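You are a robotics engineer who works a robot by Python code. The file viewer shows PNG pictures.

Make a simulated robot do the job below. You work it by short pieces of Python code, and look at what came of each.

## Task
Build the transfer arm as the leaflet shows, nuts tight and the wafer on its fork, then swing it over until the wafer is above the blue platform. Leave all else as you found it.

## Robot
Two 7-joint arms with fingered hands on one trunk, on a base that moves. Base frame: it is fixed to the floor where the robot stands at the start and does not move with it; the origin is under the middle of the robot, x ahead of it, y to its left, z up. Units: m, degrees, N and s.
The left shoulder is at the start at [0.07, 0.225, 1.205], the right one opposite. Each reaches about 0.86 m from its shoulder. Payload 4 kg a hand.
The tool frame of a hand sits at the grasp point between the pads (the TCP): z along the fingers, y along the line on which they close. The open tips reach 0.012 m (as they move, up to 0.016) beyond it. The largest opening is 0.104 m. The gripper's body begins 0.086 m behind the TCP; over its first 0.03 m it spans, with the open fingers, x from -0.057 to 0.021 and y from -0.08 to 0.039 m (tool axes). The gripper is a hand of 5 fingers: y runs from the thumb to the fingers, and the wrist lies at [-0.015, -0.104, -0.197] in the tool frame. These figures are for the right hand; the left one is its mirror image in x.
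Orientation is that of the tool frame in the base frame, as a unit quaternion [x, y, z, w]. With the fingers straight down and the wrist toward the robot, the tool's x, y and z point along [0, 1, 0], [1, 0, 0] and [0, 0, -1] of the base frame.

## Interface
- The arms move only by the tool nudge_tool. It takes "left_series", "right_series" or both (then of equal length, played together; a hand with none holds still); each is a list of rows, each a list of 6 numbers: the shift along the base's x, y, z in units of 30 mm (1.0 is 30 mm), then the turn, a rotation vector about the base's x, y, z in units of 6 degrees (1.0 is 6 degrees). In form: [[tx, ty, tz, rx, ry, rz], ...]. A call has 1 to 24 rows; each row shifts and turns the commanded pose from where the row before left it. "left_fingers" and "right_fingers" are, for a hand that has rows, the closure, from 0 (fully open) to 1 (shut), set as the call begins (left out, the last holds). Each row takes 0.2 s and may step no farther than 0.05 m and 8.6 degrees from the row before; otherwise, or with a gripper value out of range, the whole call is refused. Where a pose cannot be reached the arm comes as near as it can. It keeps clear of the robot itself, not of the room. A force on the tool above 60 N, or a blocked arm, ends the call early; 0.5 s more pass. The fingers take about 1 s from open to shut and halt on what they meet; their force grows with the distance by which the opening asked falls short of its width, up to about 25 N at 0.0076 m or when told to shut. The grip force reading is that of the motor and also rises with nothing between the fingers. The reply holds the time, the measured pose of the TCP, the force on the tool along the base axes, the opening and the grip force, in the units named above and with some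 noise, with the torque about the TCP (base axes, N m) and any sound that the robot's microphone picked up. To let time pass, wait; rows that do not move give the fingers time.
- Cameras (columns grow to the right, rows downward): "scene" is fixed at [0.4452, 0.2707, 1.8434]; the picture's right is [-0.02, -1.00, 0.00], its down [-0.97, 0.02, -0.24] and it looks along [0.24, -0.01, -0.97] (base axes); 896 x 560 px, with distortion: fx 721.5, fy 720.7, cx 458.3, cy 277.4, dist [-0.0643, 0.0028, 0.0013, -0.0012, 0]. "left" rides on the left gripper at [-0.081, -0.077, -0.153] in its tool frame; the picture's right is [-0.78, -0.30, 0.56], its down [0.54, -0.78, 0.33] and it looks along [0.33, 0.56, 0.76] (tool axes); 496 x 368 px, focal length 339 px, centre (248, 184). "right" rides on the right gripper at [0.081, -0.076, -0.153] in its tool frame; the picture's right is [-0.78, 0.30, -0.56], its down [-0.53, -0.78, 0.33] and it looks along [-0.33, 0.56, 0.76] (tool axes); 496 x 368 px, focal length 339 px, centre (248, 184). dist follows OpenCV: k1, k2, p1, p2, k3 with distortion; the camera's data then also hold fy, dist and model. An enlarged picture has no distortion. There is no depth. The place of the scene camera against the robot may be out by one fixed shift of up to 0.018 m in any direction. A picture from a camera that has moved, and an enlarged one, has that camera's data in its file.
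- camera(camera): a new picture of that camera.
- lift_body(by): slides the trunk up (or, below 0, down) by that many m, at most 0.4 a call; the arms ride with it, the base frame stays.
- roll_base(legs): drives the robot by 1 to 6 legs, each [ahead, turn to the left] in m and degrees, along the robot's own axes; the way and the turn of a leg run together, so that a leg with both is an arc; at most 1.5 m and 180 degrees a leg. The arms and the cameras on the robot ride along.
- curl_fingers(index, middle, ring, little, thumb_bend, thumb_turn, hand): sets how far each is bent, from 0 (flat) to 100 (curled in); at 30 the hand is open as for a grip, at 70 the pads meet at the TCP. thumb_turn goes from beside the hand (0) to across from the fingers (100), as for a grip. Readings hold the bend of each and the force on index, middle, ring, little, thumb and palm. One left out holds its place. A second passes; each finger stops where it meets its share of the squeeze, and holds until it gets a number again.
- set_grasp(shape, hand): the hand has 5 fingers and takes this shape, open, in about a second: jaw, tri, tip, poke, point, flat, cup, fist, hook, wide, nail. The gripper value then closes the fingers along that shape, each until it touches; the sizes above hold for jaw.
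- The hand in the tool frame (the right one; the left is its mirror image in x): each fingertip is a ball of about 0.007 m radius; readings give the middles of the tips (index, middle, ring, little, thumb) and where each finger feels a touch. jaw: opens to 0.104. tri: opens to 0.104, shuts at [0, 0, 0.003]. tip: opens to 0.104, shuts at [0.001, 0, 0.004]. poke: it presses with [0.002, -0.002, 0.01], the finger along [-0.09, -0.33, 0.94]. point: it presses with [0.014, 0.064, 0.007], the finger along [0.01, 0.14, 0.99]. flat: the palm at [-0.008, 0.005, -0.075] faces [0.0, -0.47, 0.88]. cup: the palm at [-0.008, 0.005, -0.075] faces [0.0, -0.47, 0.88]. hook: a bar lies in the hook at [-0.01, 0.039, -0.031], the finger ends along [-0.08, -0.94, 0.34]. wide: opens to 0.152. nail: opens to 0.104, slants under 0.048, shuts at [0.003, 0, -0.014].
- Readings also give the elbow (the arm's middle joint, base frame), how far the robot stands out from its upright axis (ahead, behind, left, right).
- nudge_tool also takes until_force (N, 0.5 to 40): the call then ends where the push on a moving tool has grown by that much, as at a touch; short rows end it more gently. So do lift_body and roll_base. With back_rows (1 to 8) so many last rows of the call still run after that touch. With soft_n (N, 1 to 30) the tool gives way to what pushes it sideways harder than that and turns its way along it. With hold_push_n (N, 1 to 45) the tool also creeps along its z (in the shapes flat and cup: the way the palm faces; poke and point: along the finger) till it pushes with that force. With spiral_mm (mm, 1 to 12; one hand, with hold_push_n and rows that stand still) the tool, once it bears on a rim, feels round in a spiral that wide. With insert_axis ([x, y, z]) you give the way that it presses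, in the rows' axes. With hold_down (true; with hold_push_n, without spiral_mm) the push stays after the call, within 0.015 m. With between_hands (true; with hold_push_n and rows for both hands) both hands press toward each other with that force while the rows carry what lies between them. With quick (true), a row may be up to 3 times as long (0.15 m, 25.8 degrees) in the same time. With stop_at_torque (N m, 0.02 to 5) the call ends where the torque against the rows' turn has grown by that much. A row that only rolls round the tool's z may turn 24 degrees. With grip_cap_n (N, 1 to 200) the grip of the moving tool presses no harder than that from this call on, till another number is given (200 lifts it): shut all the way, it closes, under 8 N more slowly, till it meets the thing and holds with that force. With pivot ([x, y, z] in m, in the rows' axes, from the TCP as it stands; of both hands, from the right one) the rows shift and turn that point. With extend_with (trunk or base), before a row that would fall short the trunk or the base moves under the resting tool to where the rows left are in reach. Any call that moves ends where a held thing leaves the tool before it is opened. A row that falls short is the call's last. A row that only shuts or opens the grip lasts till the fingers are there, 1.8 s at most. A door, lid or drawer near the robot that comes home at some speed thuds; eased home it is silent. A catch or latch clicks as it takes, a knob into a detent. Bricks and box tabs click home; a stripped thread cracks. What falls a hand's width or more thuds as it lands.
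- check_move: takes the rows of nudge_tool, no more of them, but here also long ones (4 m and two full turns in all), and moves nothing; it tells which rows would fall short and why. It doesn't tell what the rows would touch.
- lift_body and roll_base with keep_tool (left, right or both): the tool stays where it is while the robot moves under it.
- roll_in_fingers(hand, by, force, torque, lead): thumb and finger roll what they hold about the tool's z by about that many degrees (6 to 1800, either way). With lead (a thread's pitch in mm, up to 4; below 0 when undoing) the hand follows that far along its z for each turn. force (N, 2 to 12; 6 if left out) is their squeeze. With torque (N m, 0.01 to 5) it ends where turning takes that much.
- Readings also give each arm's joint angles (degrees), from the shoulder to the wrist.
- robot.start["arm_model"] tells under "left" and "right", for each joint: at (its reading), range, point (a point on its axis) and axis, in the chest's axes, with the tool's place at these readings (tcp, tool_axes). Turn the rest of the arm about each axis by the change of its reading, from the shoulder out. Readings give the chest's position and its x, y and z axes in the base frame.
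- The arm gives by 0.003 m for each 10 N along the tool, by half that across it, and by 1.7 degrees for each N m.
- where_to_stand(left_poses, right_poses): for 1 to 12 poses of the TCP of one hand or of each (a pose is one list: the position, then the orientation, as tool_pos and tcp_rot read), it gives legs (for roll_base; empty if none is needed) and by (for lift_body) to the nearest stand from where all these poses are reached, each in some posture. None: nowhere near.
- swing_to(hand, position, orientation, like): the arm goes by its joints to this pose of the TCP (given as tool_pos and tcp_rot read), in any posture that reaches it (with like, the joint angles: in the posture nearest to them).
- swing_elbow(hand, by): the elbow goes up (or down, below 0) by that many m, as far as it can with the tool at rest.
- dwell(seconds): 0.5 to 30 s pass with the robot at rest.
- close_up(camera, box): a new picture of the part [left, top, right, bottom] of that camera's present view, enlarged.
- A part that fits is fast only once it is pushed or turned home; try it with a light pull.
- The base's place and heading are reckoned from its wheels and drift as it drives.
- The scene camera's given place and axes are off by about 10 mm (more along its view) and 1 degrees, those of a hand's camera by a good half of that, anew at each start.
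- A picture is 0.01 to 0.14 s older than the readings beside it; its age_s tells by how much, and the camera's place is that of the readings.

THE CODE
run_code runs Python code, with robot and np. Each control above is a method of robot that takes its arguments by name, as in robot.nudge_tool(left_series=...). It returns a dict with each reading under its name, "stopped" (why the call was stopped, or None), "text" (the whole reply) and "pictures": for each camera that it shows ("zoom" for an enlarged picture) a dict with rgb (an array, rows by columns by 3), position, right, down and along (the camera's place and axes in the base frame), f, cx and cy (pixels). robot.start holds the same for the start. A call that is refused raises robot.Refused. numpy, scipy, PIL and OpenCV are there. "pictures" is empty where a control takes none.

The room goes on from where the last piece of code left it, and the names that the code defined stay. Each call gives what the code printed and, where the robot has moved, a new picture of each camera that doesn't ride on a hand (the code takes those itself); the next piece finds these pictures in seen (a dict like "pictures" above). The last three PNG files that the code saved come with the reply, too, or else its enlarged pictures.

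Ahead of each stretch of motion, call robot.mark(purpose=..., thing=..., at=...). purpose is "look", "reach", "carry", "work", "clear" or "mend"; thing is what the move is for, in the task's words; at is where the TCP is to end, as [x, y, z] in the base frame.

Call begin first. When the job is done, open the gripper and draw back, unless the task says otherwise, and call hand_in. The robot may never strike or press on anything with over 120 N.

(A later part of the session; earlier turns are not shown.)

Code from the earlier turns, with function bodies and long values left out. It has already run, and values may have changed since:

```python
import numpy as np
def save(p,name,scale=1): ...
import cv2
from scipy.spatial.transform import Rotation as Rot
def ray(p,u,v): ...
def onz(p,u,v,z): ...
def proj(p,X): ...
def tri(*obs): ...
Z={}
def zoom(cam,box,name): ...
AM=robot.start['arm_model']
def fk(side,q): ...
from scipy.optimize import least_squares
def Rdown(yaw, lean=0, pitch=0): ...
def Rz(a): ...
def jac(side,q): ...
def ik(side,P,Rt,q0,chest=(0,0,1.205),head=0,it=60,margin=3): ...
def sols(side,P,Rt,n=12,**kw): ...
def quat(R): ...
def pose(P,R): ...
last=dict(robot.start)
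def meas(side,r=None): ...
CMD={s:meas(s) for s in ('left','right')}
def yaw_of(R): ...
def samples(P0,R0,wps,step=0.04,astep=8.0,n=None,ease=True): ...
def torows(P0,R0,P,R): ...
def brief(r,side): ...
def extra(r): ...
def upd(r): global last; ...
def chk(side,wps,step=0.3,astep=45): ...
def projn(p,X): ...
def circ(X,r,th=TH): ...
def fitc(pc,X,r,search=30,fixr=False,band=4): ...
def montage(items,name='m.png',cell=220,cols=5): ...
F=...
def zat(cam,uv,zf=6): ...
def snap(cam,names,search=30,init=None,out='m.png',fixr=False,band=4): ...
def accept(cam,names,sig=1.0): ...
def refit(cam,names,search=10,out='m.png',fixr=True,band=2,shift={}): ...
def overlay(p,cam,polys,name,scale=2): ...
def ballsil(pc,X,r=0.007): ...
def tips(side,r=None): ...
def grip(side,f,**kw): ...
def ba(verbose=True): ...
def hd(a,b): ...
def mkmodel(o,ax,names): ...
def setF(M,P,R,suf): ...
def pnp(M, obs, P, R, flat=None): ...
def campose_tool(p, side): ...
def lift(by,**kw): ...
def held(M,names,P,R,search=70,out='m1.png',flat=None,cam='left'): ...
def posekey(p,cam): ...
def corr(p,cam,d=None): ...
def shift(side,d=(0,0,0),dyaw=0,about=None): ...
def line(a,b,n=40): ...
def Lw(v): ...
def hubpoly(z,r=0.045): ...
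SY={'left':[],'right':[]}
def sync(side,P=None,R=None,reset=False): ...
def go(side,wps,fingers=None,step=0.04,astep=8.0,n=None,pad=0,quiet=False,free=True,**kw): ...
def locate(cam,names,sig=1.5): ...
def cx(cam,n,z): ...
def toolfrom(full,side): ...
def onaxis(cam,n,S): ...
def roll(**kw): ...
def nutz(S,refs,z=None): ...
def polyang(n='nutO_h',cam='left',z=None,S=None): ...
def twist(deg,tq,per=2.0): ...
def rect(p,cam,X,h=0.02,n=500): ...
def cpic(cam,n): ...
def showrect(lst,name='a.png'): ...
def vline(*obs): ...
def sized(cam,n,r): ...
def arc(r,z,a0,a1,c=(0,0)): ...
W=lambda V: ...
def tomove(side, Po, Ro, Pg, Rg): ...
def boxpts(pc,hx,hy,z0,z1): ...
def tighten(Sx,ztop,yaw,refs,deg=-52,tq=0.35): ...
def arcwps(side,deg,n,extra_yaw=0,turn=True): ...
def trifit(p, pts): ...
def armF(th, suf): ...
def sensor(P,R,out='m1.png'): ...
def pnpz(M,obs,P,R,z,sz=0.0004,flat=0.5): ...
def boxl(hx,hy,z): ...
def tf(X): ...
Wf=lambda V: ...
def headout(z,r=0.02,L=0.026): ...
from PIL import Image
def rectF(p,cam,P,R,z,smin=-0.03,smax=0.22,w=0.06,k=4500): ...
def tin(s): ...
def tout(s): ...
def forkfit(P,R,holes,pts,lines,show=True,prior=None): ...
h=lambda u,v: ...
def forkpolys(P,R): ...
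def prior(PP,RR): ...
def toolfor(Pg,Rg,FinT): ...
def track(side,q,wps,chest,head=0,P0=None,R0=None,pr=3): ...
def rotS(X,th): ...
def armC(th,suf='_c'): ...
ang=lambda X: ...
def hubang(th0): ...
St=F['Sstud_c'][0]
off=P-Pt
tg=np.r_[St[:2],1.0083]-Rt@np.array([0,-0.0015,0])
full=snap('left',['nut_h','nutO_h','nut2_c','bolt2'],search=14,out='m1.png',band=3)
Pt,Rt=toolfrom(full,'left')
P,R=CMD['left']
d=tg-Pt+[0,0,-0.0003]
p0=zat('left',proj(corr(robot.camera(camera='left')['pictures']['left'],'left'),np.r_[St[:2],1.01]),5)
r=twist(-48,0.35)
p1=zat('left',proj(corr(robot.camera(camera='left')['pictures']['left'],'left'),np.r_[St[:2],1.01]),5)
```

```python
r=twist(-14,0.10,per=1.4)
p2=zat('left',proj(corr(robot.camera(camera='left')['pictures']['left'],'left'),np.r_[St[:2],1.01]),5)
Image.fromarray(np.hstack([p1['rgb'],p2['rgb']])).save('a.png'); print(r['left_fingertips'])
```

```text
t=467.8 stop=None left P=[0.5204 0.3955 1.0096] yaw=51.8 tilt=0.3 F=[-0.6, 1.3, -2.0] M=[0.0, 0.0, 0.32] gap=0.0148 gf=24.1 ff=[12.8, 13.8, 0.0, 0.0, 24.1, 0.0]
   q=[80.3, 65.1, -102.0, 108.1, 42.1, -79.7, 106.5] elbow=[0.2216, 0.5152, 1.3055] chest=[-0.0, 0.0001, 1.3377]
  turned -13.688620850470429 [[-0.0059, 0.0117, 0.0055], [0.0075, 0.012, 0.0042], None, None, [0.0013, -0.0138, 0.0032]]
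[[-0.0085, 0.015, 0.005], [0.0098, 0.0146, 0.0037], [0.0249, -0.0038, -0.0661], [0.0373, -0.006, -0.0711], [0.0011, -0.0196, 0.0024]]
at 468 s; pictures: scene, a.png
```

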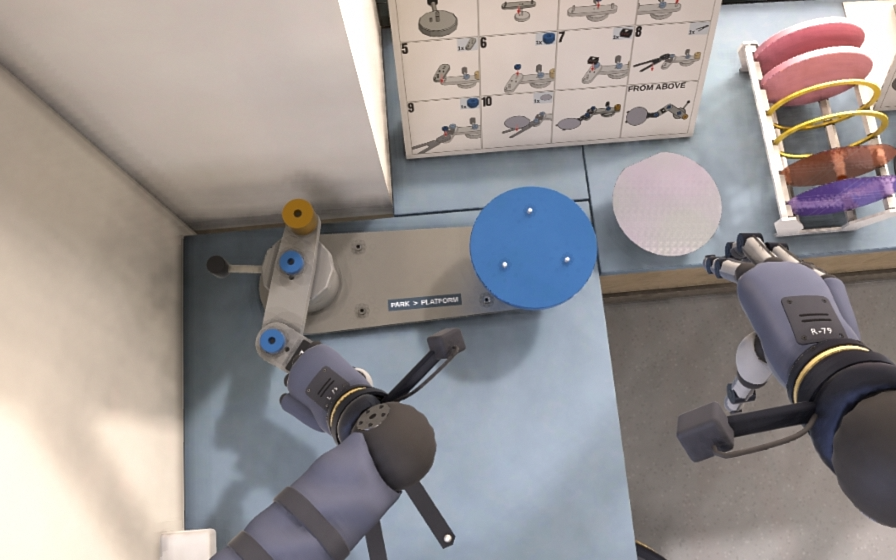

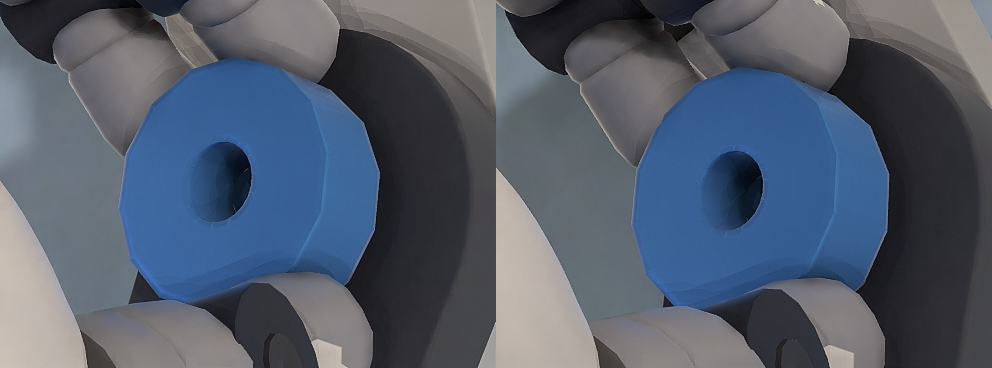

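```python
r=twist(-14,0.08,per=1.4)
p3=zat('left',proj(corr(robot.camera(camera='left')['pictures']['left'],'left'),np.r_[St[:2],1.01]),5)
Image.fromarray(np.hstack([p2['rgb'],p3['rgb']])).save('a.png'); print(r['left_fingertips'])
```

```text
t=470.2 stop=None left P=[0.52   0.3952 1.0098] yaw=37.6 tilt=0.2 F=[-1.1, 1.1, -1.9] M=[0.0, -0.01, 0.35] gap=0.0149 gf=24.8 ff=[11.1, 16.7, 0.0, 0.1, 25.1, 0.0]
   q=[80.7, 69.3, -103.4, 110.1, 39.4, -69.1, 94.7] elbow=[0.2035, 0.5265, 1.3143] chest=[0.0004, 0.001, 1.3404]
  turned -14.186770399388422 [[-0.0061, 0.0119, 0.0049], [0.0075, 0.0127, 0.0041], None, None, [0.0016, -0.0138, 0.0024]]
[[-0.0085, 0.015, 0.005], [0.0099, 0.0169, 0.0039], [0.0249, -0.0038, -0.0661], [0.0373, -0.006, -0.0711], [-0.0001, -0.0174, 0.0036]]
at 470 s; pictures: scene, a.png
```

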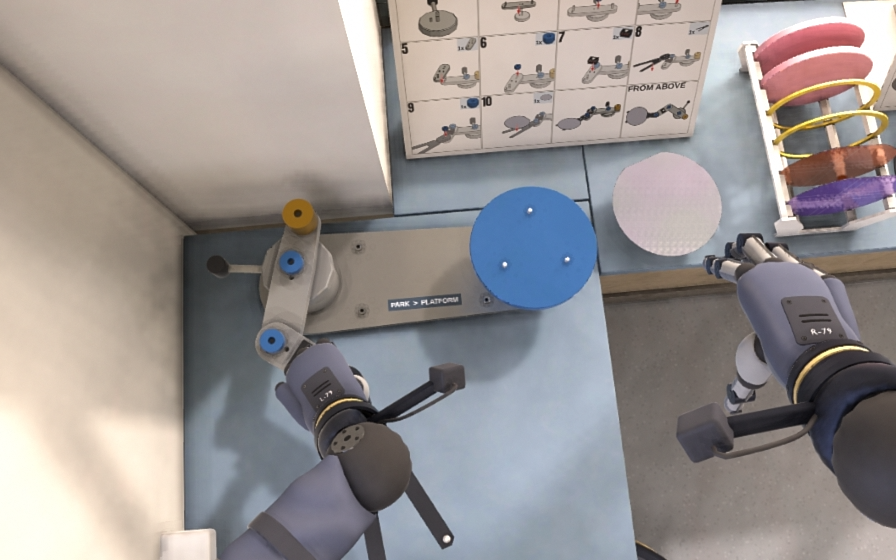

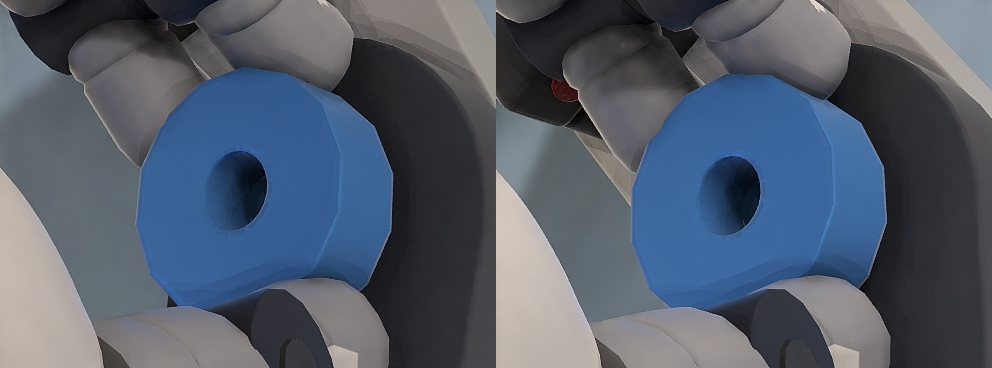

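```python
pr=robot.camera(camera='right')['pictures']['right']; save(pr,'a.png',2)
uv=proj(corr(pr,'right'),[0.755,-0.024,0.91]); print(uv)
p=zoom('right',[int(uv[0]-70),int(uv[1]-52),int(uv[0]+70),int(uv[1]+52)],'R1wafer'); save(p,'b.png',2)
save(Z['L1wafer'],'c.png',2)
```

```text
[210.8755 191.225 ]
at 470 s; pictures: R1wafer.png, b.png, c.png
```

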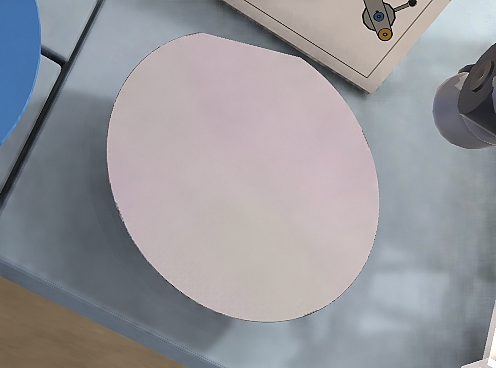

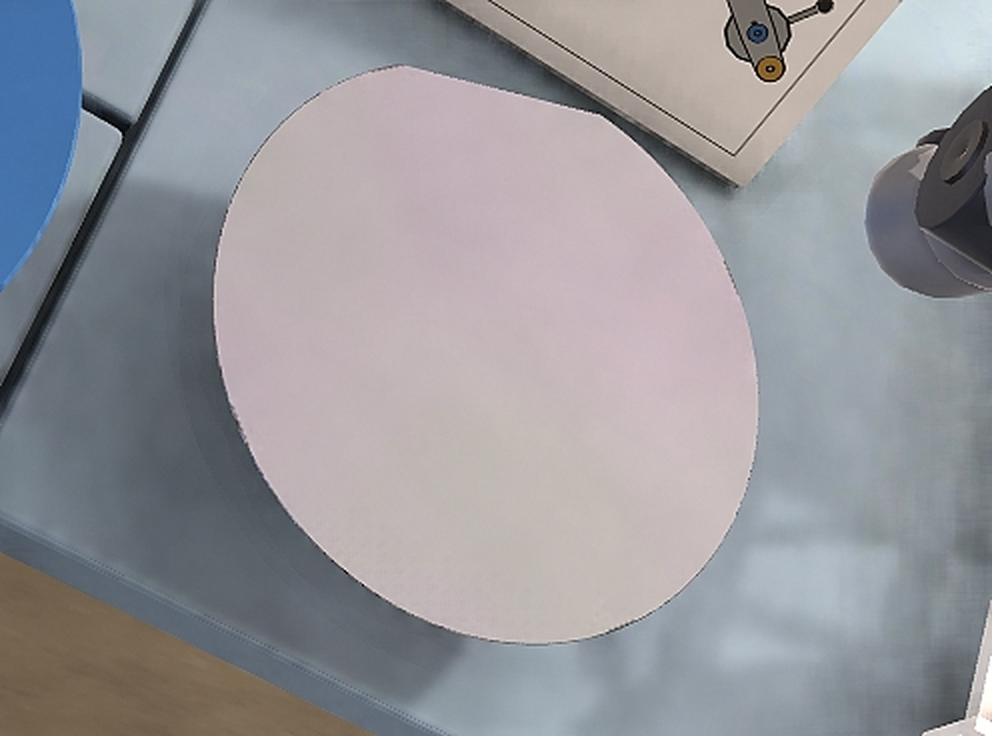

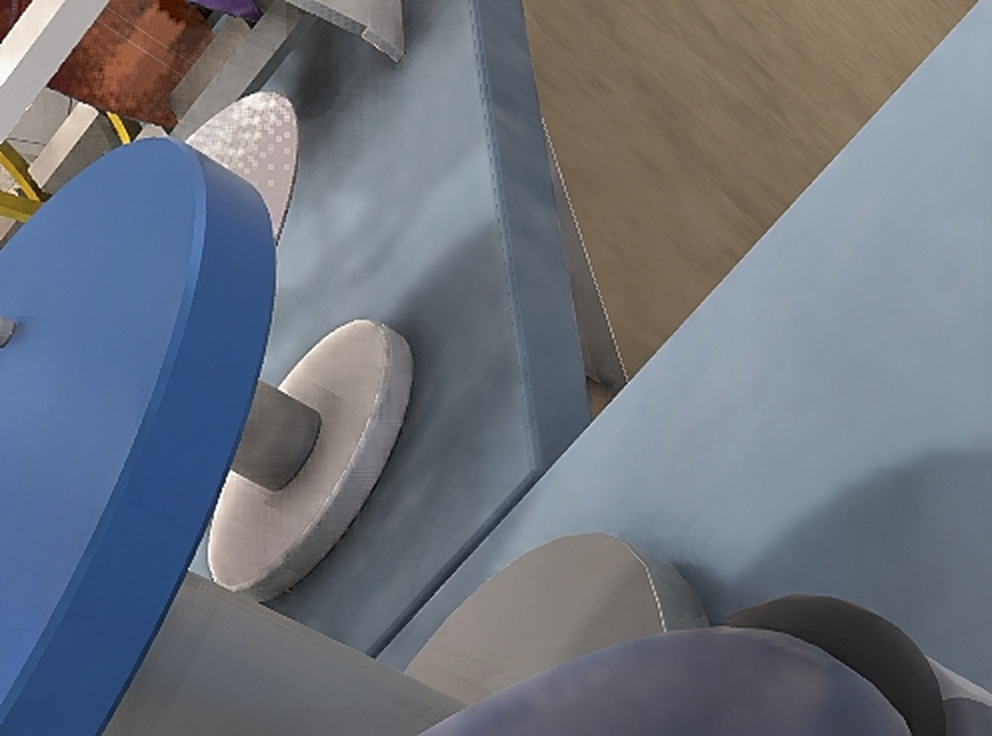

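```python
ps=zoom('scene',[580,140,780,265],'Swafer2')
def edgepts(p,cam,C,r,angs,w=0.006,n=61):
    pc=corr(p,cam); g=cv2.GaussianBlur(p['rgb'].astype(np.float32),(0,0),0.8); out=[]
    for a in angs:
        u=np.array([np.cos(np.radians(a)),np.sin(np.radians(a)),0]); rr=np.linspace(r-w,r+w,n); uv=projn(pc,C+rr[:,None]*u).astype(np.float32)
        if uv.min()<2 or uv[:,0].max()>g.shape[1]-3 or uv[:,1].max()>g.shape[0]-3: continue
        v=cv2.remap(g,uv[:,0][None],uv[:,1][None],cv2.INTER_LINEAR)[0]; s=v[:,0]; d=-(s[2:]-s[:-2]); i=np.argmax(d)+1
        out.append(uv[i].astype(float))
    return np.array(out)
Wc=np.array([0.755,-0.024,0.91]); angs=[a for a in range(50,355,6)]
eS=edgepts(ps,'scene',Wc,0.075,angs,0.008); eR=edgepts(Z['R1wafer'],'right',Wc,0.075,angs,0.008)
eL=np.array([h(*q) for q in [(188,143),(215,116),(245,97),(270,91),(290,101),(298,130),(295,175),(287,210),(279,240)]])
def fitw(use,r=None):
    def res(x):
        e=[]
        for p,cam,E,sg in use:
            pc=corr(p,cam); X=np.array([onz(pc,u,v,x[2]) for u,v in E]); e+=list((np.linalg.norm(X[:,:2]-x[:2],axis=1)-(r or x[3]))/sg)
        return np.r_[e,(x[3]-0.075)/0.01]
    s=least_squares(res,np.r_[Wc,0.075],loss='soft_l1',x_scale=1e-3); print(s.x,np.abs(s.fun).mean().round(2)); return s.x
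fitw([(ps,'scene',eS,0.0003),(Z['R1wafer'],'right',eR,0.0005)])
x=fitw([(ps,'scene',eS,0.0003),(Z['L1wafer'],'left',eL,0.001)])
fitw([(ps,'scene',eS,0.0003)],0.075); fitw([(Z['R1wafer'],'right',eR,0.0005)],0.075)
overlay(ps,'scene',[circ(x[:3],x[3])],'a.png',1)
p=zoom('scene',[470,85,700,160],'Sleaf10')
```

```text
[ 0.7592 -0.0216  0.9137  0.0739] 1.75
[ 0.7618 -0.0242  0.9062  0.0746] 1.2
[ 0.7635 -0.0258  0.9014  0.075 ] 1.34
[ 0.7653 -0.0233  0.9044  0.075 ] 0.39
at 470 s; pictures: Swafer2.png, a.png, Sleaf10.png
```

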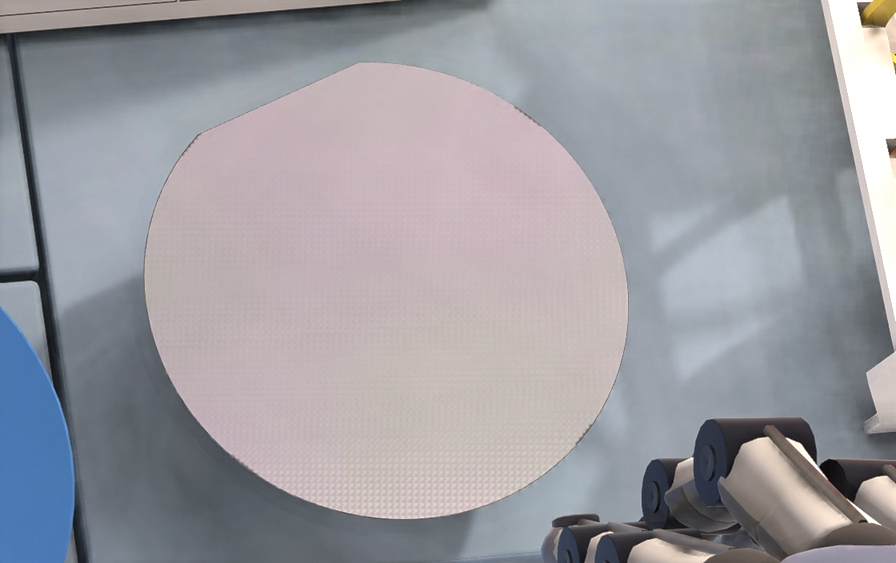

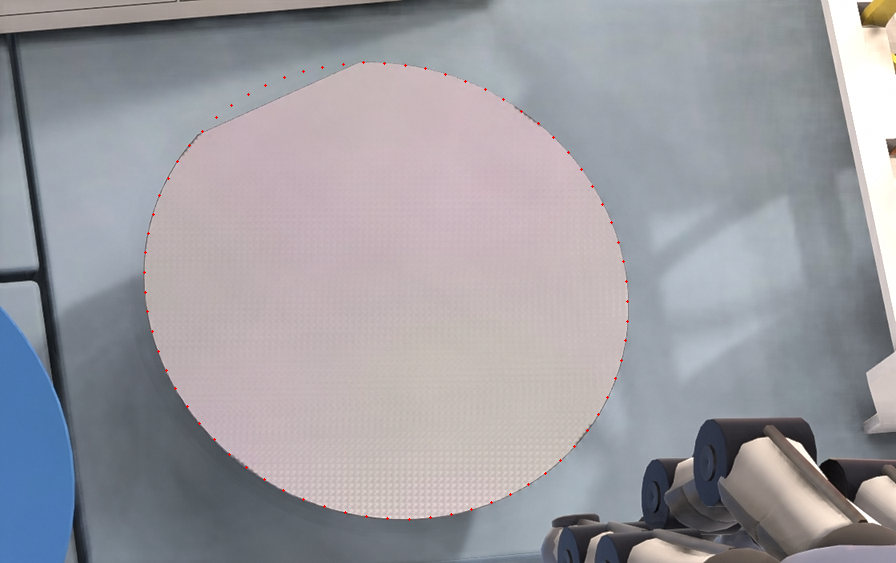

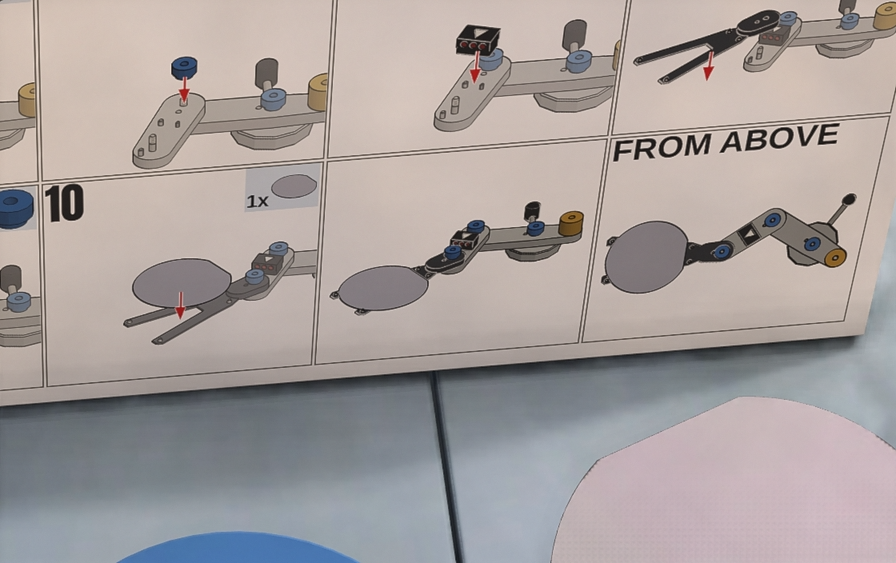

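```python
Wc=np.array([0.762,-0.0243,0.905])
c1,c2=[onz(corr(ps,'scene'),u,v,0.905) for u,v in [(201,132),(360,63)]]
aW=np.degrees(np.arctan2(*((c1+c2)/2-Wc)[1::-1])); print('flat',aW,np.linalg.norm(c1-c2),np.degrees(np.arctan2(*(c1-c2)[1::-1]))-90)
fs=robot.camera(camera='scene')['pictures']['scene']
for u,v in [(603,277),(700,270),(860,258),(780,230),(800,195),(893,180)]: print((u,v),onz(corr(fs,'scene'),u,v,0.8565))
def Rflat(a,pitch=0):
    z=np.array([np.cos(np.radians(a)),np.sin(np.radians(a)),0]); y=np.array([0,0,-1.]); R=np.c_[np.cross(y,z),y,z]
    return Rot.from_rotvec(np.cross([0,0,1.],z)*np.radians(pitch)).as_matrix()@R   # pitch>0: fingers point down
u=lambda a:np.array([np.cos(np.radians(a)),np.sin(np.radians(a)),0])
def showsols(side,P,R,cz,n=40):
    ss=sols(side,P,R,n=n,chest=(0,0,cz)); ss.sort(key=lambda s:s[0][2]); print(side,P.round(3),cz,len(ss))
    for q,pts in ss[::max(1,len(ss)//6)]: print('   ',q.round(0),'elbow',pts[3].round(3),'wrist',pts[5].round(3))
for a in (21,10,0):
  for cz in (1.34,1.25):
    showsols('left',Wc-0.068*u(aW),Rflat(a),cz)
for a in (0,-10):
  for cz in (1.34,1.25):
    showsols('left',np.array([0.305,0.462,0.984]),Rflat(a),cz)
```

```text
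flat 22.767003514447783 0.0565241082832382 23.010503981144524
(603, 277) [0.6722 0.0606 0.8565]
(700, 270) [ 0.6792 -0.077   0.8565]
(860, 258) [ 0.6917 -0.3124  0.8565]
(780, 230) [ 0.7356 -0.2001  0.8565]
(800, 195) [ 0.7882 -0.2375  0.8565]
(893, 180) [ 0.8099 -0.3838  0.8565]
left [ 0.699 -0.051  0.905] 1.34 0
left [ 0.699 -0.051  0.905] 1.25 8
    [  68.  -20. -108.   33.   28.  -67.  -78.] elbow [0.348 0.094 1.13 ] wrist [ 0.52  -0.135  1.009]
    [  68.  -20. -108.   33. -152.   67.  102.] elbow [0.348 0.094 1.13 ] wrist [ 0.52  -0.135  1.009]
    [  68.  -20. -107.   33. -152.   67.  102.] elbow [0.348 0.094 1.129] wrist [ 0.52  -0.135  1.009]
    [  68.  -20. -107.   33.   28.  -67.  -78.] elbow [0.348 0.094 1.129] wrist [ 0.52  -0.135  1.009]
    [  68.  -20. -107.   33. -152.   68.  102.] elbow [0.348 0.094 1.129] wrist [ 0.52  -0.135  1.009]
    [  66.  -20. -104.   33. -156.   68.  101.] elbow [0.347 0.095 1.124] wrist [ 0.52  -0.135  1.009]
    [  65.  -19.  -99.   33. -161.   69.   99.] elbow [0.344 0.096 1.118] wrist [ 0.52  -0.135  1.009]
    [ 56. -20. -73.  33.  -6. -70. -90.] elbow [0.325 0.094 1.086] wrist [ 0.52  -0.135  1.009]
left [ 0.699 -0.051  0.905] 1.34 0
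left [ 0.699 -0.051  0.905] 1.25 18
    [  85.  -20. -143.   51.   54.  -53.  -62.] elbow [0.373 0.101 1.205] wrist [ 0.508 -0.1    1.009]
    [  70.  -10. -108.   51. -156.   65.  101.] elbow [0.37  0.15  1.133] wrist [ 0.508 -0.1    1.009]
    [  67.   -9. -102.   51. -160.   66.   98.] elbow [0.366 0.153 1.121] wrist [ 0.508 -0.1    1.009]
    [ 63.  -9. -95.  51.  13. -67. -86.] elbow [0.358 0.156 1.104] wrist [ 0.508 -0.1    1.009]
    [ 45. -14. -55.  51. 160.  66.  72.] elbow [0.301 0.131 1.033] wrist [ 0.508 -0.1    1.009]
    [ 38. -20. -37.  51. 144.  61.  62.] elbow [0.27  0.101 1.019] wrist [ 0.508 -0.1    1.009]
left [ 0.699 -0.051  0.905] 1.34 19
    [  69.  -17. -143.   39.   37.  -42.  -63.] elbow [0.356 0.114 1.216] wrist [ 0.502 -0.066  1.009]
    [  63.  -12. -120.   39. -159.   46.  106.] elbow [0.35  0.139 1.187] wrist [ 0.502 -0.066  1.009]
    [  61.  -11. -115.   39.   17.  -47.  -77.] elbow [0.347 0.143 1.18 ] wrist [ 0.502 -0.066  1.009]
    [  42.  -12.  -61.   39.  -21.  -46. -104.] elbow [0.293 0.14  1.111] wrist [ 0.502 -0.066  1.009]
    [ 35. -18. -35.  39. 140.  41.  63.] elbow [0.261 0.11  1.096] wrist [ 0.502 -0.066  1.009]
    [  34.  -20.  -29.   39.  -44.  -39. -120.] elbow [0.256 0.103 1.095] wrist [ 0.502 -0.066  1.009]
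    [ 34. -20. -29.  39. 136.  39.  60.] elbow [0.255 0.103 1.095] wrist [ 0.502 -0.065  1.009]
left [ 0.699 -0.051  0.905] 1.25 22
    [  88.  -15. -144.   60.   45.  -47.  -59.] elbow [0.384 0.127 1.223] wrist [ 0.502 -0.066  1.009]
    [  86.  -12. -138.   60.   41.  -49.  -63.] elbow [0.387 0.141 1.211] wrist [ 0.502 -0.066  1.009]
    [  70.   -3. -107.   60. -160.   59.   97.] elbow [0.377 0.19  1.134] wrist [ 0.502 -0.066  1.009]
    [ 62.  -1. -93.  60.  11. -62. -93.] elbow [0.361 0.197 1.096] wrist [ 0.502 -0.066  1.009]
    [ 39. -10. -48.  60. 160.  59.  57.] elbow [0.283 0.155 1.007] wrist [ 0.502 -0.066  1.009]
    [ 32. -18. -30.  60. 147.  54.  44.] elbow [0.247 0.111 0.995] wrist [ 0.502 -0.066  1.009]
    [ 31. -20. -27.  60. 145.  53.  42.] elbow [0.242 0.104 0.995] wrist [ 0.502 -0.066  1.009]
    [  31.  -20.  -27.   60.  -35.  -53. -138.] elbow [0.242 0.104 0.995] wrist [ 0.502 -0.066  1.009]
left [0.305 0.462 0.984] 1.34 17
    [  75.  110. -144.  124.  -68.  -31.  -43.] elbow [-0.032  0.539  1.35 ] wrist [0.108 0.447 1.088]
    [  75.  110. -144.  124.  112.   31.  137.] elbow [-0.032  0.539  1.35 ] wrist [0.108 0.447 1.088]
    [  75.  110. -144.  124.  -68.  -31.  -43.] elbow [-0.032  0.539  1.35 ] wrist [0.108 0.447 1.088]
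    [  28.  100. -107.  124.  -68.  -46.  -34.] elbow [0.046 0.553 1.374] wrist [0.108 0.447 1.088]
    [  5. 100. -87. 124. -68. -50. -32.] elbow [0.068 0.553 1.378] wrist [0.108 0.447 1.088]
    [-40. 104. -49. 124. 114.  59. 153.] elbow [0.121 0.549 1.382] wrist [0.108 0.447 1.088]
    [ -63.   28.   33.  124. -116.   21.  -24.] elbow [-0.178  0.388  1.195] wrist [0.108 0.447 1.088]
    [  24.  -16.  103.  124.   35. -111.   89.] elbow [0.195 0.152 1.043] wrist [0.108 0.447 1.088]
    [122.  70. 144. 124. -64. -67. -23.] elbow [0.164 0.539 1.38 ] wrist [0.108 0.447 1.088]
left [0.305 0.462 0.984] 1.25 27
    [  99.  144. -132.  136. -123.   19.    0.] elbow [-0.183  0.431  1.197] wrist [0.108 0.447 1.088]
    [  76.  130. -126.  136.  148.   11.   99.] elbow [-0.127  0.488  1.288] wrist [0.108 0.447 1.088]
    [ -63.   22.   50.  136. -111.   39.  -21.] elbow [-0.191  0.363  1.102] wrist [0.108 0.447 1.088]
    [-54.  15.  52. 136.  69. -49. 153.] elbow [-0.177  0.327  1.055] wrist [0.108 0.447 1.088]
    [-17.  -6.  71. 136.  61. -91. 133.] elbow [-0.018  0.21   0.932] wrist [0.108 0.447 1.088]
    [   8.  -11.   86.  136.   49. -112.  118.] elbow [0.115 0.183 0.925] wrist [0.108 0.447 1.088]
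    [129.  49. 127. 136. -64. -79. -10.] elbow [0.237 0.484 1.368] wrist [0.108 0.447 1.088]
left [0.305 0.462 0.984] 1.34 23
    [  82.  116. -144.  119. -100.  -17.  -20.] elbow [-0.065  0.526  1.342] wrist [0.108 0.482 1.088]
    [  69.  110. -137.  119.  -93.  -26.  -23.] elbow [-0.027  0.54   1.362] wrist [0.108 0.481 1.088]
    [  22.  102. -101.  119.  -85.  -41.  -22.] elbow [0.048 0.552 1.385] wrist [0.108 0.482 1.088]
    [-63.  30.  37. 119. -88.  27. -54.] elbow [-0.171  0.402  1.199] wrist [0.108 0.482 1.088]
    [-55.  22.  41. 119. -94.  39. -54.] elbow [-0.17   0.36   1.157] wrist [0.108 0.481 1.088]
    [  11.  -11.   92.  119.   45. -112.   95.] elbow [0.13  0.18  1.018] wrist [0.108 0.481 1.088]
    [129.  71. 137. 119. 103.  61. 162.] elbow [0.154 0.54  1.39 ] wrist [0.108 0.481 1.088]
    [117.  65. 143. 119. 106.  69. 164.] elbow [0.191 0.529 1.384] wrist [0.108 0.481 1.088]
left [0.305 0.462 0.984] 1.25 28
    [ 100.  144. -128.  130.  -85.   24.  -41.] elbow [-0.181  0.433  1.192] wrist [0.108 0.481 1.088]
    [  79.  132. -124.  130.  143.   -5.   98.] elbow [-0.138  0.48   1.278] wrist [0.108 0.481 1.088]
    [  78.  131. -124.  130.  160.   -4.   82.] elbow [-0.134  0.483  1.283] wrist [0.108 0.481 1.088]
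    [  69.  128. -121.  130.   54.    7. -169.] elbow [-0.112  0.495  1.308] wrist [0.108 0.481 1.088]
    [-63.  25.  53. 130. -93.  43. -40.] elbow [-0.185  0.378  1.105] wrist [0.108 0.482 1.088]
    [-35.   8.  63. 130.  76. -77. 134.] elbow [-0.108  0.287  0.979] wrist [0.108 0.481 1.088]
    [145.  55. 117. 130. 100.  66. 169.] elbow [0.179 0.504 1.39 ] wrist [0.108 0.481 1.088]
at 470 s; pictures: none, as the robot has not moved
```

```python
th=hubang(-11.3); left_deg=34.7+th
robot.mark(purpose='work',thing='transfer arm',at=[0.505,0.460,1.009])
r=go('left',arcwps('left',-7,3,extra_yaw=0,turn=False),step=0.006,until_force=12,free=False)
r=upd(robot.nudge_tool(left_series=[[0.]*6],grip_cap_n=10)); brief(r,'left')
r=upd(robot.swing_elbow(hand='left',by=-0.12)); brief(r,'left'); extra(r); print(r['stands out'])
CMD['left']=meas('left'); SY['left']=[]
th=hubang(th-7)
```

```text
hub -11.922300699250059 from park 22.777699300749944 [np.float64(-11.983478612060821), np.float64(-11.816799561126686)]
t=471.5 stop=None left P=[0.5123 0.4134 1.0082] yaw=37.7 tilt=0.1 F=[0.1, 0.0, -0.9] M=[0.01, -0.09, 0.24] gap=0.0152 gf=25.1 ff=[10.7, 16.2, 0.1, 0.0, 23.7, 0.0]
   q=[80.3, 72.2, -103.2, 110.2, 39.3, -67.1, 92.9] elbow=[0.186, 0.5321, 1.3141] chest=[0.0008, 0.0008, 1.3404]
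   touch [[-0.005, 0.0112, 0.0045], [0.0092, 0.0122, 0.0043], None, None, [0.0026, -0.0135, 0.0035]]
t=472.2 stop=None left P=[0.512  0.4137 1.0086] yaw=37.7 tilt=0.1 F=[-0.7, 2.4, 0.2] M=[0.06, 0.0, 0.23] gap=0.0151 gf=11.6 ff=[6.4, 10.6, 0.0, 0.1, 12.8, 0.0]
   q=[80.3, 72.3, -103.2, 110.2, 39.3, -67.2, 92.8] elbow=[0.186, 0.5321, 1.3141] chest=[0.0006, 0.001, 1.3405]
t=474.3 stop=None left P=[0.5123 0.4136 1.0083] yaw=37.4 tilt=0.3 F=[0.7, 1.3, 0.6] M=[0.03, -0.04, 0.06] gap=0.0176 gf=9.4 ff=[6.2, 6.5, 0.0, 0.0, 9.2, 0.0]
   q=[24.4, 63.2, -33.4, 110.2, 30.1, -80.5, 72.4] elbow=[0.1507, 0.5182, 1.2017] chest=[0.001, 0.0006, 1.3403]
[0.606, 0.27, 0.594, 0.325]
hub -18.83073211997612 from park 15.869267880023884 [np.float64(-18.864344845906544), np.float64(-18.772889149447536)]
at 474 s; pictures: scene, m2.png
```

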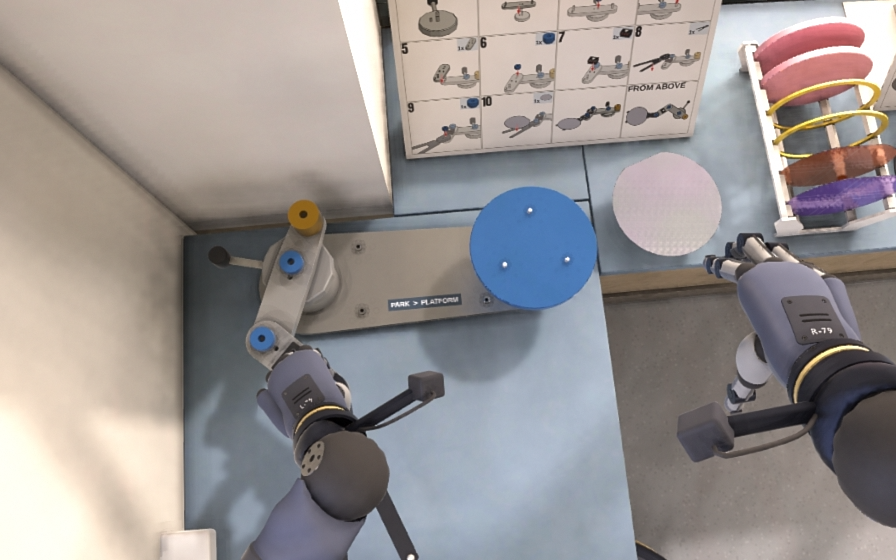

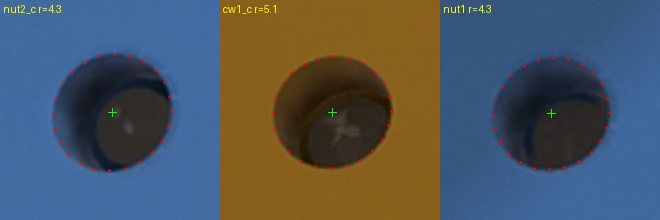

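```python
Pe,Re=arcwps('left',-15.9,1)[0]
for P,R in [CMD['left'],(Pe,Re)]:
    ss=sols('left',P,R,n=60,chest=(0,0,1.34)); ss=[s for s in ss if abs(s[0][4])<90 and s[1][3][2]<1.25]; ss.sort(key=lambda s:-s[1][3][2]); print(P)
    for q,pts in ss[::max(1,len(ss)//7)]: print('   ',q.round(0),'elbow',pts[3].round(3),'wrist',pts[5].round(3))
o=track('left',np.array(last['left_joint angles']),arcwps('left',-15.9,4),(0,0,1.34),pr=2)
```

```text
[0.5123 0.4136 1.0083]
    [ 26.  64. -36. 110.  31. -80.  73.] elbow [0.151 0.516 1.208] wrist [0.421 0.362 1.206]
    [ 18.  57. -23. 110.  27. -83.  66.] elbow [0.144 0.498 1.17 ] wrist [0.421 0.362 1.206]
    [ 32. -18.  44. 110. -28. -82. -16.] elbow [0.25  0.138 1.077] wrist [0.421 0.362 1.206]
    [ 16.   8.  19. 110.  -8. -92.  14.] elbow [0.178 0.278 1.032] wrist [0.421 0.362 1.206]
[0.5043 0.4587 1.0083]
    [ 13.  72. -24. 106.  42. -61.  53.] elbow [0.111 0.537 1.239] wrist [0.403 0.434 1.206]
    [ 59. -20.  80. 106. -30. -78. -63.] elbow [0.344 0.131 1.182] wrist [0.403 0.435 1.206]
    [ 55. -19.  76. 106. -28. -80. -59.] elbow [0.334 0.135 1.163] wrist [0.403 0.434 1.206]
    [ 47. -16.  66. 106. -23. -84. -51.] elbow [0.31  0.149 1.126] wrist [0.403 0.434 1.206]
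    [ 46. -16.  65. 106. -22. -84. -50.] elbow [0.308 0.151 1.123] wrist [0.403 0.434 1.206]
    [ 33.  -8.  51. 106. -12. -89. -35.] elbow [0.261 0.193 1.072] wrist [0.403 0.434 1.206]
    [ 25.   0.  40. 106.  -3. -91. -22.] elbow [0.222 0.238 1.047] wrist [0.403 0.434 1.206]
    [ 21.   5.  36. 106.   1. -91. -16.] elbow [0.203 0.264 1.04 ] wrist [0.403 0.434 1.206]
    [ 21.   5.  35. 106.   1. -91. -16.] elbow [0.202 0.266 1.04 ] wrist [0.403 0.434 1.206]
0 [0.51  0.421 1.008] q [ 23.  65. -33. 110.  32. -77.  70.] e 0.0000 elbow [0.143 0.52  1.211] wrist [0.417 0.374 1.206]
2 [0.505 0.451 1.008] q [ 19.  73. -31. 108.  40. -62.  59.] e 0.0000 elbow [0.119 0.538 1.247] wrist [0.404 0.422 1.206]
3 [0.504 0.459 1.008] q [ 18.  75. -31. 106.  43. -58.  56.] e 0.0000 elbow [0.115 0.541 1.255] wrist [0.403 0.434 1.206]
at 474 s; pictures: none, as the robot has not moved
```

```python
r=upd(robot.swing_elbow(hand='left',by=-0.13)); brief(r,'left'); extra(r); print(r['stands out'])
CMD['left']=meas('left'); SY['left']=[]
if r['left_elbow'][1]<0.46:
    r=go('left',arcwps('left',-15.3,5),step=0.005,until_force=7,grip_cap_n=10,free=False); print(r['stands out'])
th=hubang(-34)
```

```text
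t=475.9 stop=None left P=[0.5124 0.4133 1.0084] yaw=37.3 tilt=0.3 F=[1.1, -0.1, -0.3] M=[0.02, -0.03, 0.0] gap=0.0171 gf=10.4 ff=[8.5, 6.5, 0.0, 0.0, 9.7, 0.0]
   q=[11.6, 34.0, 0.4, 110.4, 11.1, -92.2, 42.2] elbow=[0.1448, 0.4111, 1.0767] chest=[0.0009, 0.0012, 1.3373]
[0.606, 0.27, 0.482, 0.325]
t=478.8 stop=None left P=[0.5049 0.457  1.0097] yaw=21.8 tilt=0.3 F=[1.5, 2.0, 1.0] M=[0.01, -0.01, 0.01] gap=0.0171 gf=7.4 ff=[6.4, 6.1, 0.0, 0.0, 8.1, 0.0]
   q=[5.5, 41.5, 8.5, 107.1, 27.9, -80.6, 25.1] elbow=[0.1128, 0.4472, 1.0974] chest=[0.0009, 0.0013, 1.3374]
   touch [[-0.0058, 0.0116, 0.0036], [0.0061, 0.0126, 0.0046], None, None, [0.0015, -0.0138, 0.0033]]
[0.606, 0.27, 0.523, 0.325]
hub -34.186843103327135 from park 0.5131568966728679 [np.float64(-34.20361055590013), np.float64(-34.15818668756964)]
at 479 s; pictures: scene, m2.png
```

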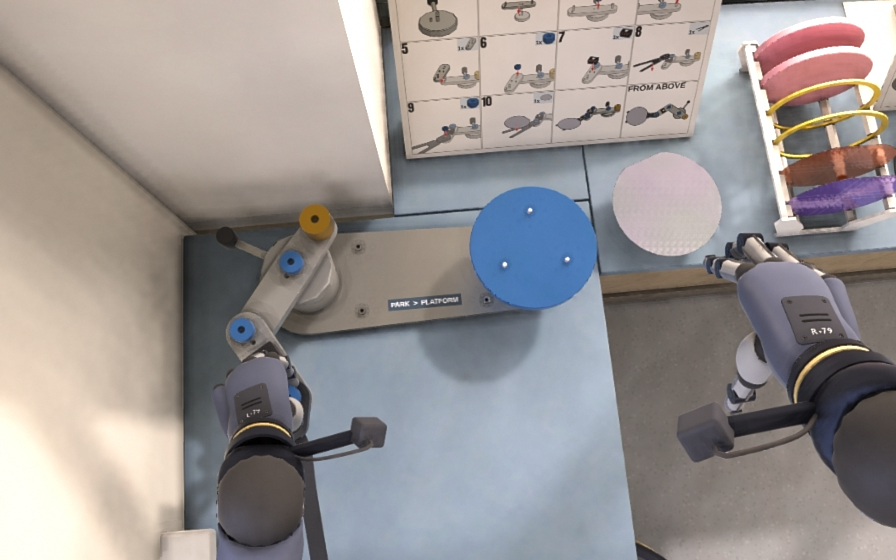

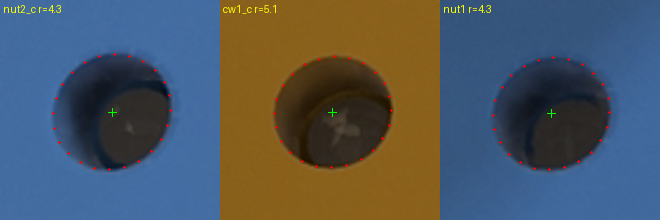

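```python
for a,cz in [(23,1.25),(18,1.25),(18,1.21),(14,1.25),(14,1.28)]:
    for back in (0,):
        P=Wc-0.068*u(aW)
        ss=sols('left',P,Rflat(a,3),n=50,chest=(0,0,cz)); ss=[s for s in ss if abs(s[0][4])<90]; ss.sort(key=lambda s:-s[0][1])
        print(a,cz,len(ss),[ (s[0].round(0),s[1][3].round(2)) for s in ss[:1]])
for P in [(0.63,-0.03,0.905),(0.63,-0.05,0.905),(0.63,-0.07,0.905)]:
    ss=sols('left',np.array(P),Rflat(18,3),n=50,chest=(0,0,1.25)); ss=[s for s in ss if abs(s[0][4])<90]; ss.sort(key=lambda s:-s[0][1])
    print(P,len(ss),[ (s[0].round(0),s[1][3].round(2)) for s in ss[:1]])
for b in (0.12,0.18,0.24):
    ss=sols('left',np.array([0.305+b,0.462,0.984]),Rflat(-6,3),n=70,chest=(0,0,1.34)); ss=[s for s in ss if abs(s[0][4])<100 and s[0][6]<20]; ss.sort(key=lambda s:s[0][2]); print('back',b)
    for q,pts in ss[::max(1,len(ss)//6)]: print('   ',q.round(0),'elbow',pts[3].round(3),'wrist',pts[5].round(3))
print(robot.where_to_stand(left_poses=[list(np.r_[0.305,0.462,0.984,quat(Rflat(-6,3))]),list(np.r_[0.25,0.465,0.984,quat(Rflat(-6,3))])])['text'][-400:])
print({k:last[k] for k in last if k.startswith('right')})
```

```text
23 1.25 0 []
18 1.25 12 [(array([  67.,  -16., -100.,   40.,   24.,  -68.,  -83.]), array([0.36, 0.12, 1.12]))]
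18 1.21 16 [(array([ 68., -12., -92.,  48.,  20., -75., -87.]), array([0.36, 0.13, 1.09]))]
14 1.25 7 [(array([ 54., -13., -70.,  46.,  -4., -70., -99.]), array([0.33, 0.13, 1.07]))]
14 1.28 11 [(array([ 60., -14., -92.,  39.,  13., -64., -87.]), array([0.34, 0.12, 1.12]))]
(0.63, -0.03, 0.905) 13 [(array([ 58.,  -4., -89.,  68.,   9., -85., -83.]), array([0.35, 0.18, 1.08]))]
(0.63, -0.05, 0.905) 14 [(array([ 55.,  -8., -83.,  63.,   3., -85., -86.]), array([0.34, 0.16, 1.06]))]
(0.63, -0.07, 0.905) 13 [(array([ 58., -11., -89.,  58.,   9., -84., -83.]), array([0.34, 0.14, 1.08]))]
back 0.12
    [  93.   98. -144.  115.  -35.  -17.  -68.] elbow [0.035 0.553 1.322] wrist [0.233 0.467 1.099]
    [  93.   98. -144.  115.  -34.  -17.  -68.] elbow [0.035 0.553 1.322] wrist [0.233 0.467 1.099]
    [ 41.  95. -96. 115. -46. -22. -52.] elbow [0.064 0.555 1.344] wrist [0.233 0.467 1.099]
    [  3.  95. -61. 115. -50. -24. -46.] elbow [0.079 0.555 1.354] wrist [0.233 0.467 1.099]
    [ -51.   57.   21.  115.   44.  -20. -166.] elbow [-0.052  0.506  1.216] wrist [0.233 0.467 1.099]
    [ -50.   56.   21.  115.   46.  -21. -169.] elbow [-0.055  0.502  1.211] wrist [0.233 0.467 1.099]
    [167.  84. 133. 115. -51. -26. -42.] elbow [0.088 0.554 1.359] wrist [0.233 0.467 1.099]
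back 0.18
    [  95.   87. -144.  108.  -31.  -18.  -63.] elbow [0.1   0.554 1.327] wrist [0.293 0.467 1.099]
    [  94.   87. -144.  108.  -31.  -18.  -63.] elbow [0.1   0.554 1.326] wrist [0.293 0.467 1.099]
    [  92.   87. -141.  108.  -30.  -18.  -64.] elbow [0.099 0.554 1.326] wrist [0.293 0.467 1.099]
    [ 24.  88. -70. 108. -24. -17. -72.] elbow [0.088 0.554 1.315] wrist [0.293 0.467 1.099]
    [-14.  87. -31. 108. -18. -16. -80.] elbow [0.079 0.554 1.307] wrist [0.293 0.467 1.098]
    [ -34.   69.    3.  108.   33.  -19. -146.] elbow [0.021 0.534 1.233] wrist [0.293 0.467 1.099]
    [ -33.   62.    7.  108.   44.  -24. -163.] elbow [0.004 0.517 1.2  ] wrist [0.293 0.467 1.099]
    [ -32.   60.    9.  108.   46.  -25. -167.] elbow [-0.     0.511  1.191] wrist [0.293 0.467 1.099]
back 0.24
    [  95.   76. -144.  100.  -30.  -17.  -54.] elbow [0.162 0.542 1.332] wrist [0.353 0.467 1.099]
    [  88.   78. -135.  100.  -24.  -16.  -62.] elbow [0.153 0.544 1.323] wrist [0.353 0.467 1.099]
    [  39.   81.  -78.  100.    4.  -14. -100.] elbow [0.119 0.547 1.286] wrist [0.353 0.467 1.099]
    [  14.   78.  -49.  100.   20.  -15. -121.] elbow [0.102 0.545 1.264] wrist [0.353 0.467 1.099]
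    [   3.   76.  -35.  100.   29.  -17. -133.] elbow [0.091 0.542 1.248] wrist [0.353 0.467 1.099]
    [ -11.   64.  -10.  100.   46.  -25. -163.] elbow [0.061 0.52  1.191] wrist [0.353 0.467 1.099]
legs: []
by: 0.0
{'right_tool_pos': [0.5302, 0.043, 1.2435], 'right_tcp_rot': [0.707, 0.707, -0.001, 0.001], 'right_contact_force': [0.3, -0.1, 0.3], 'right_moment': [-0.02, 0.01, 0.0], 'right_finger_gap': 0.1036, 'right_grasp_force': 0.0, 'right_shape': 'jaw', 'right_bend': [30.0, 30.0, 30.0, 30.0, 30.0, 97.0], 'right_finger forces': [0.1, 0.1, 0.0, 0.1, 0.1, 0.1], 'right_fingertips': [[0.0059, 0.058, 0.0025], [-0.011, 0.0599, 0.0043], [-0.0287, 0.0591, -0.0002], [-0.0428, 0.0564, -0.019], [-0.0005, -0.0587, 0.0016]], 'right_joint angles': [88.4, 10.0, -69.8, 98.7, -127.0, 105.0, -103.3], 'right_elbow': [0.3972, -0.2644, 1.3377]}
at 479 s; pictures: scene
```

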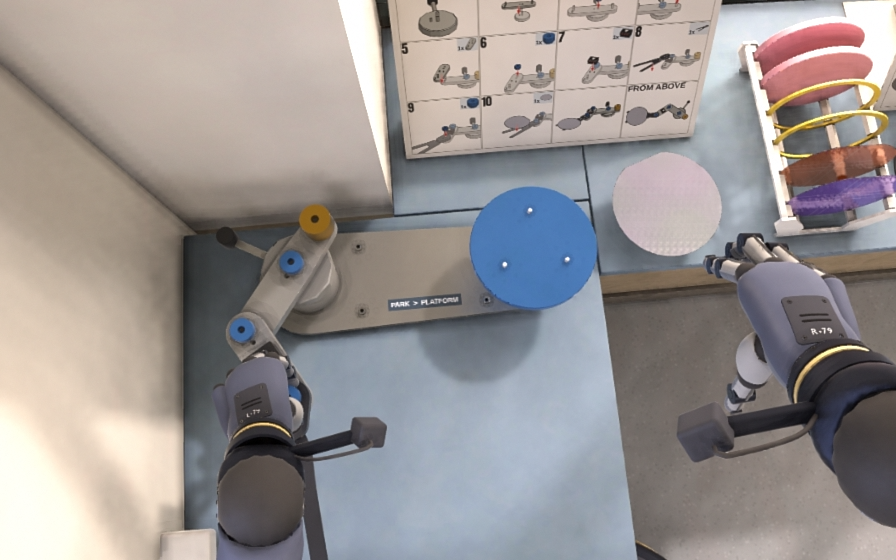

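```python
rgL=np.array(AM['left']['range'])
def manifold(side,P,R,q0,chest,n=70,st=3.0):
    # walk the self-motion curve both ways from q0
    q,e,pts=ik(side,P,R,q0,chest=chest,it=150); out=[]
    if e>1e-3: return out
    out=[(q,pts)]
    for sg in (1,-1):
        qq=q.copy(); prev=None; br=[]
        for k in range(n):
            J=jac(side,qq)[3]; nv=np.linalg.svd(J)[2][-1]
            if prev is None: nv=nv*np.sign(nv[2])*sg
            elif nv@prev<0: nv=-nv
            prev=nv; q1=qq+st*nv
            if (q1<rgL[:,0]+3).any() or (q1>rgL[:,1]-3).any(): break
            qq,e,pts=ik(side,P,R,q1,chest=chest)
            if e>1e-3: break
            br.append((qq,pts))
        out=out+br if sg==1 else br[::-1]+out
    return out
marg=lambda q:np.minimum(q-rgL[:,0],rgL[:,1]-q).min()
for b in (0,0.06,0.12):
  for cz in (1.25,1.34,1.42):
    for x in (0.305,0.265):
        m=manifold('left',np.array([x+b,0.462,0.984]),Rflat(-5,3),np.array([-50,25,40,119,-100,35,-40.]),(0,0,cz),n=30)
        m=[s for s in m if s[1][3][1]<0.49]
        if not m: print(b,cz,x,'none'); continue
        q,pts=max(m,key=lambda s:marg(s[0])); print(b,cz,x,len(m),q.round(0),'margin %.0f'%marg(q),'elbow',pts[3].round(2))
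```

```text
0 1.25 0.305 31 [ -56.   20.   54.  134. -105.   52.  -29.] margin 10 elbow [-0.18  0.35  1.07]
0 1.25 0.265 31 [-56.  11.  60. 135. -99.  58. -40.] margin 9 elbow [-0.19  0.3   1.06]
0 1.34 0.305 35 [ -43.    8.   48.  123. -110.   56.  -47.] margin 21 elbow [-0.14  0.29  1.09]
0 1.34 0.265 31 [ -44.    1.   54.  123. -105.   61.  -56.] margin 21 elbow [-0.15  0.25  1.09]
0 1.42 0.305 49 [ -38.    5.   43.  109. -109.   51.  -61.] margin 28 elbow [-0.12  0.27  1.15]
0 1.42 0.265 39 [ -41.    1.   48.  110. -104.   53.  -68.] margin 24 elbow [-0.14  0.25  1.16]
0.06 1.25 0.305 37 [ -49.   31.   47.  131. -115.   51.  -16.] margin 13 elbow [-0.13  0.41  1.06]
0.06 1.25 0.265 32 [ -54.   24.   52.  134. -109.   51.  -25.] margin 10 elbow [-0.16  0.37  1.07]
0.06 1.34 0.305 47 [ -42.   22.   37.  120. -118.   47.  -32.] margin 24 elbow [-0.12  0.36  1.1 ]
0.06 1.34 0.265 38 [ -43.   13.   44.  122. -113.   52.  -42.] margin 22 elbow [-0.14  0.31  1.1 ]
0.06 1.42 0.305 61 [ -32.   11.   37.  107. -117.   48.  -52.] margin 34 elbow [-0.09  0.3   1.14]
0.06 1.42 0.265 61 [ -37.    7.   41.  109. -111.   49.  -58.] margin 29 elbow [-0.11  0.28  1.15]
0.12 1.25 0.305 39 [ -47.   47.   38.  126. -122.   43.    0.] margin 18 elbow [-0.08  0.48  1.09]
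0.12 1.25 0.265 40 [ -51.   38.   44.  130. -118.   45.   -9.] margin 14 elbow [-0.12  0.44  1.08]
0.12 1.34 0.305 43 [ -34.   31.   29.  115. -125.   45.  -20.] margin 29 elbow [-0.07  0.4   1.1 ]
0.12 1.34 0.265 47 [ -41.   26.   34.  119. -120.   44.  -26.] margin 25 elbow [-0.11  0.38  1.11]
0.12 1.42 0.305 52 [ -25.   18.   29.  102. -123.   45.  -42.] margin 41 elbow [-0.05  0.33  1.13]
0.12 1.42 0.265 59 [ -30.   14.   34.  106. -119.   46.  -47.] margin 36 elbow [-0.08  0.31  1.14]
at 479 s; pictures: none, as the robot has not moved
```

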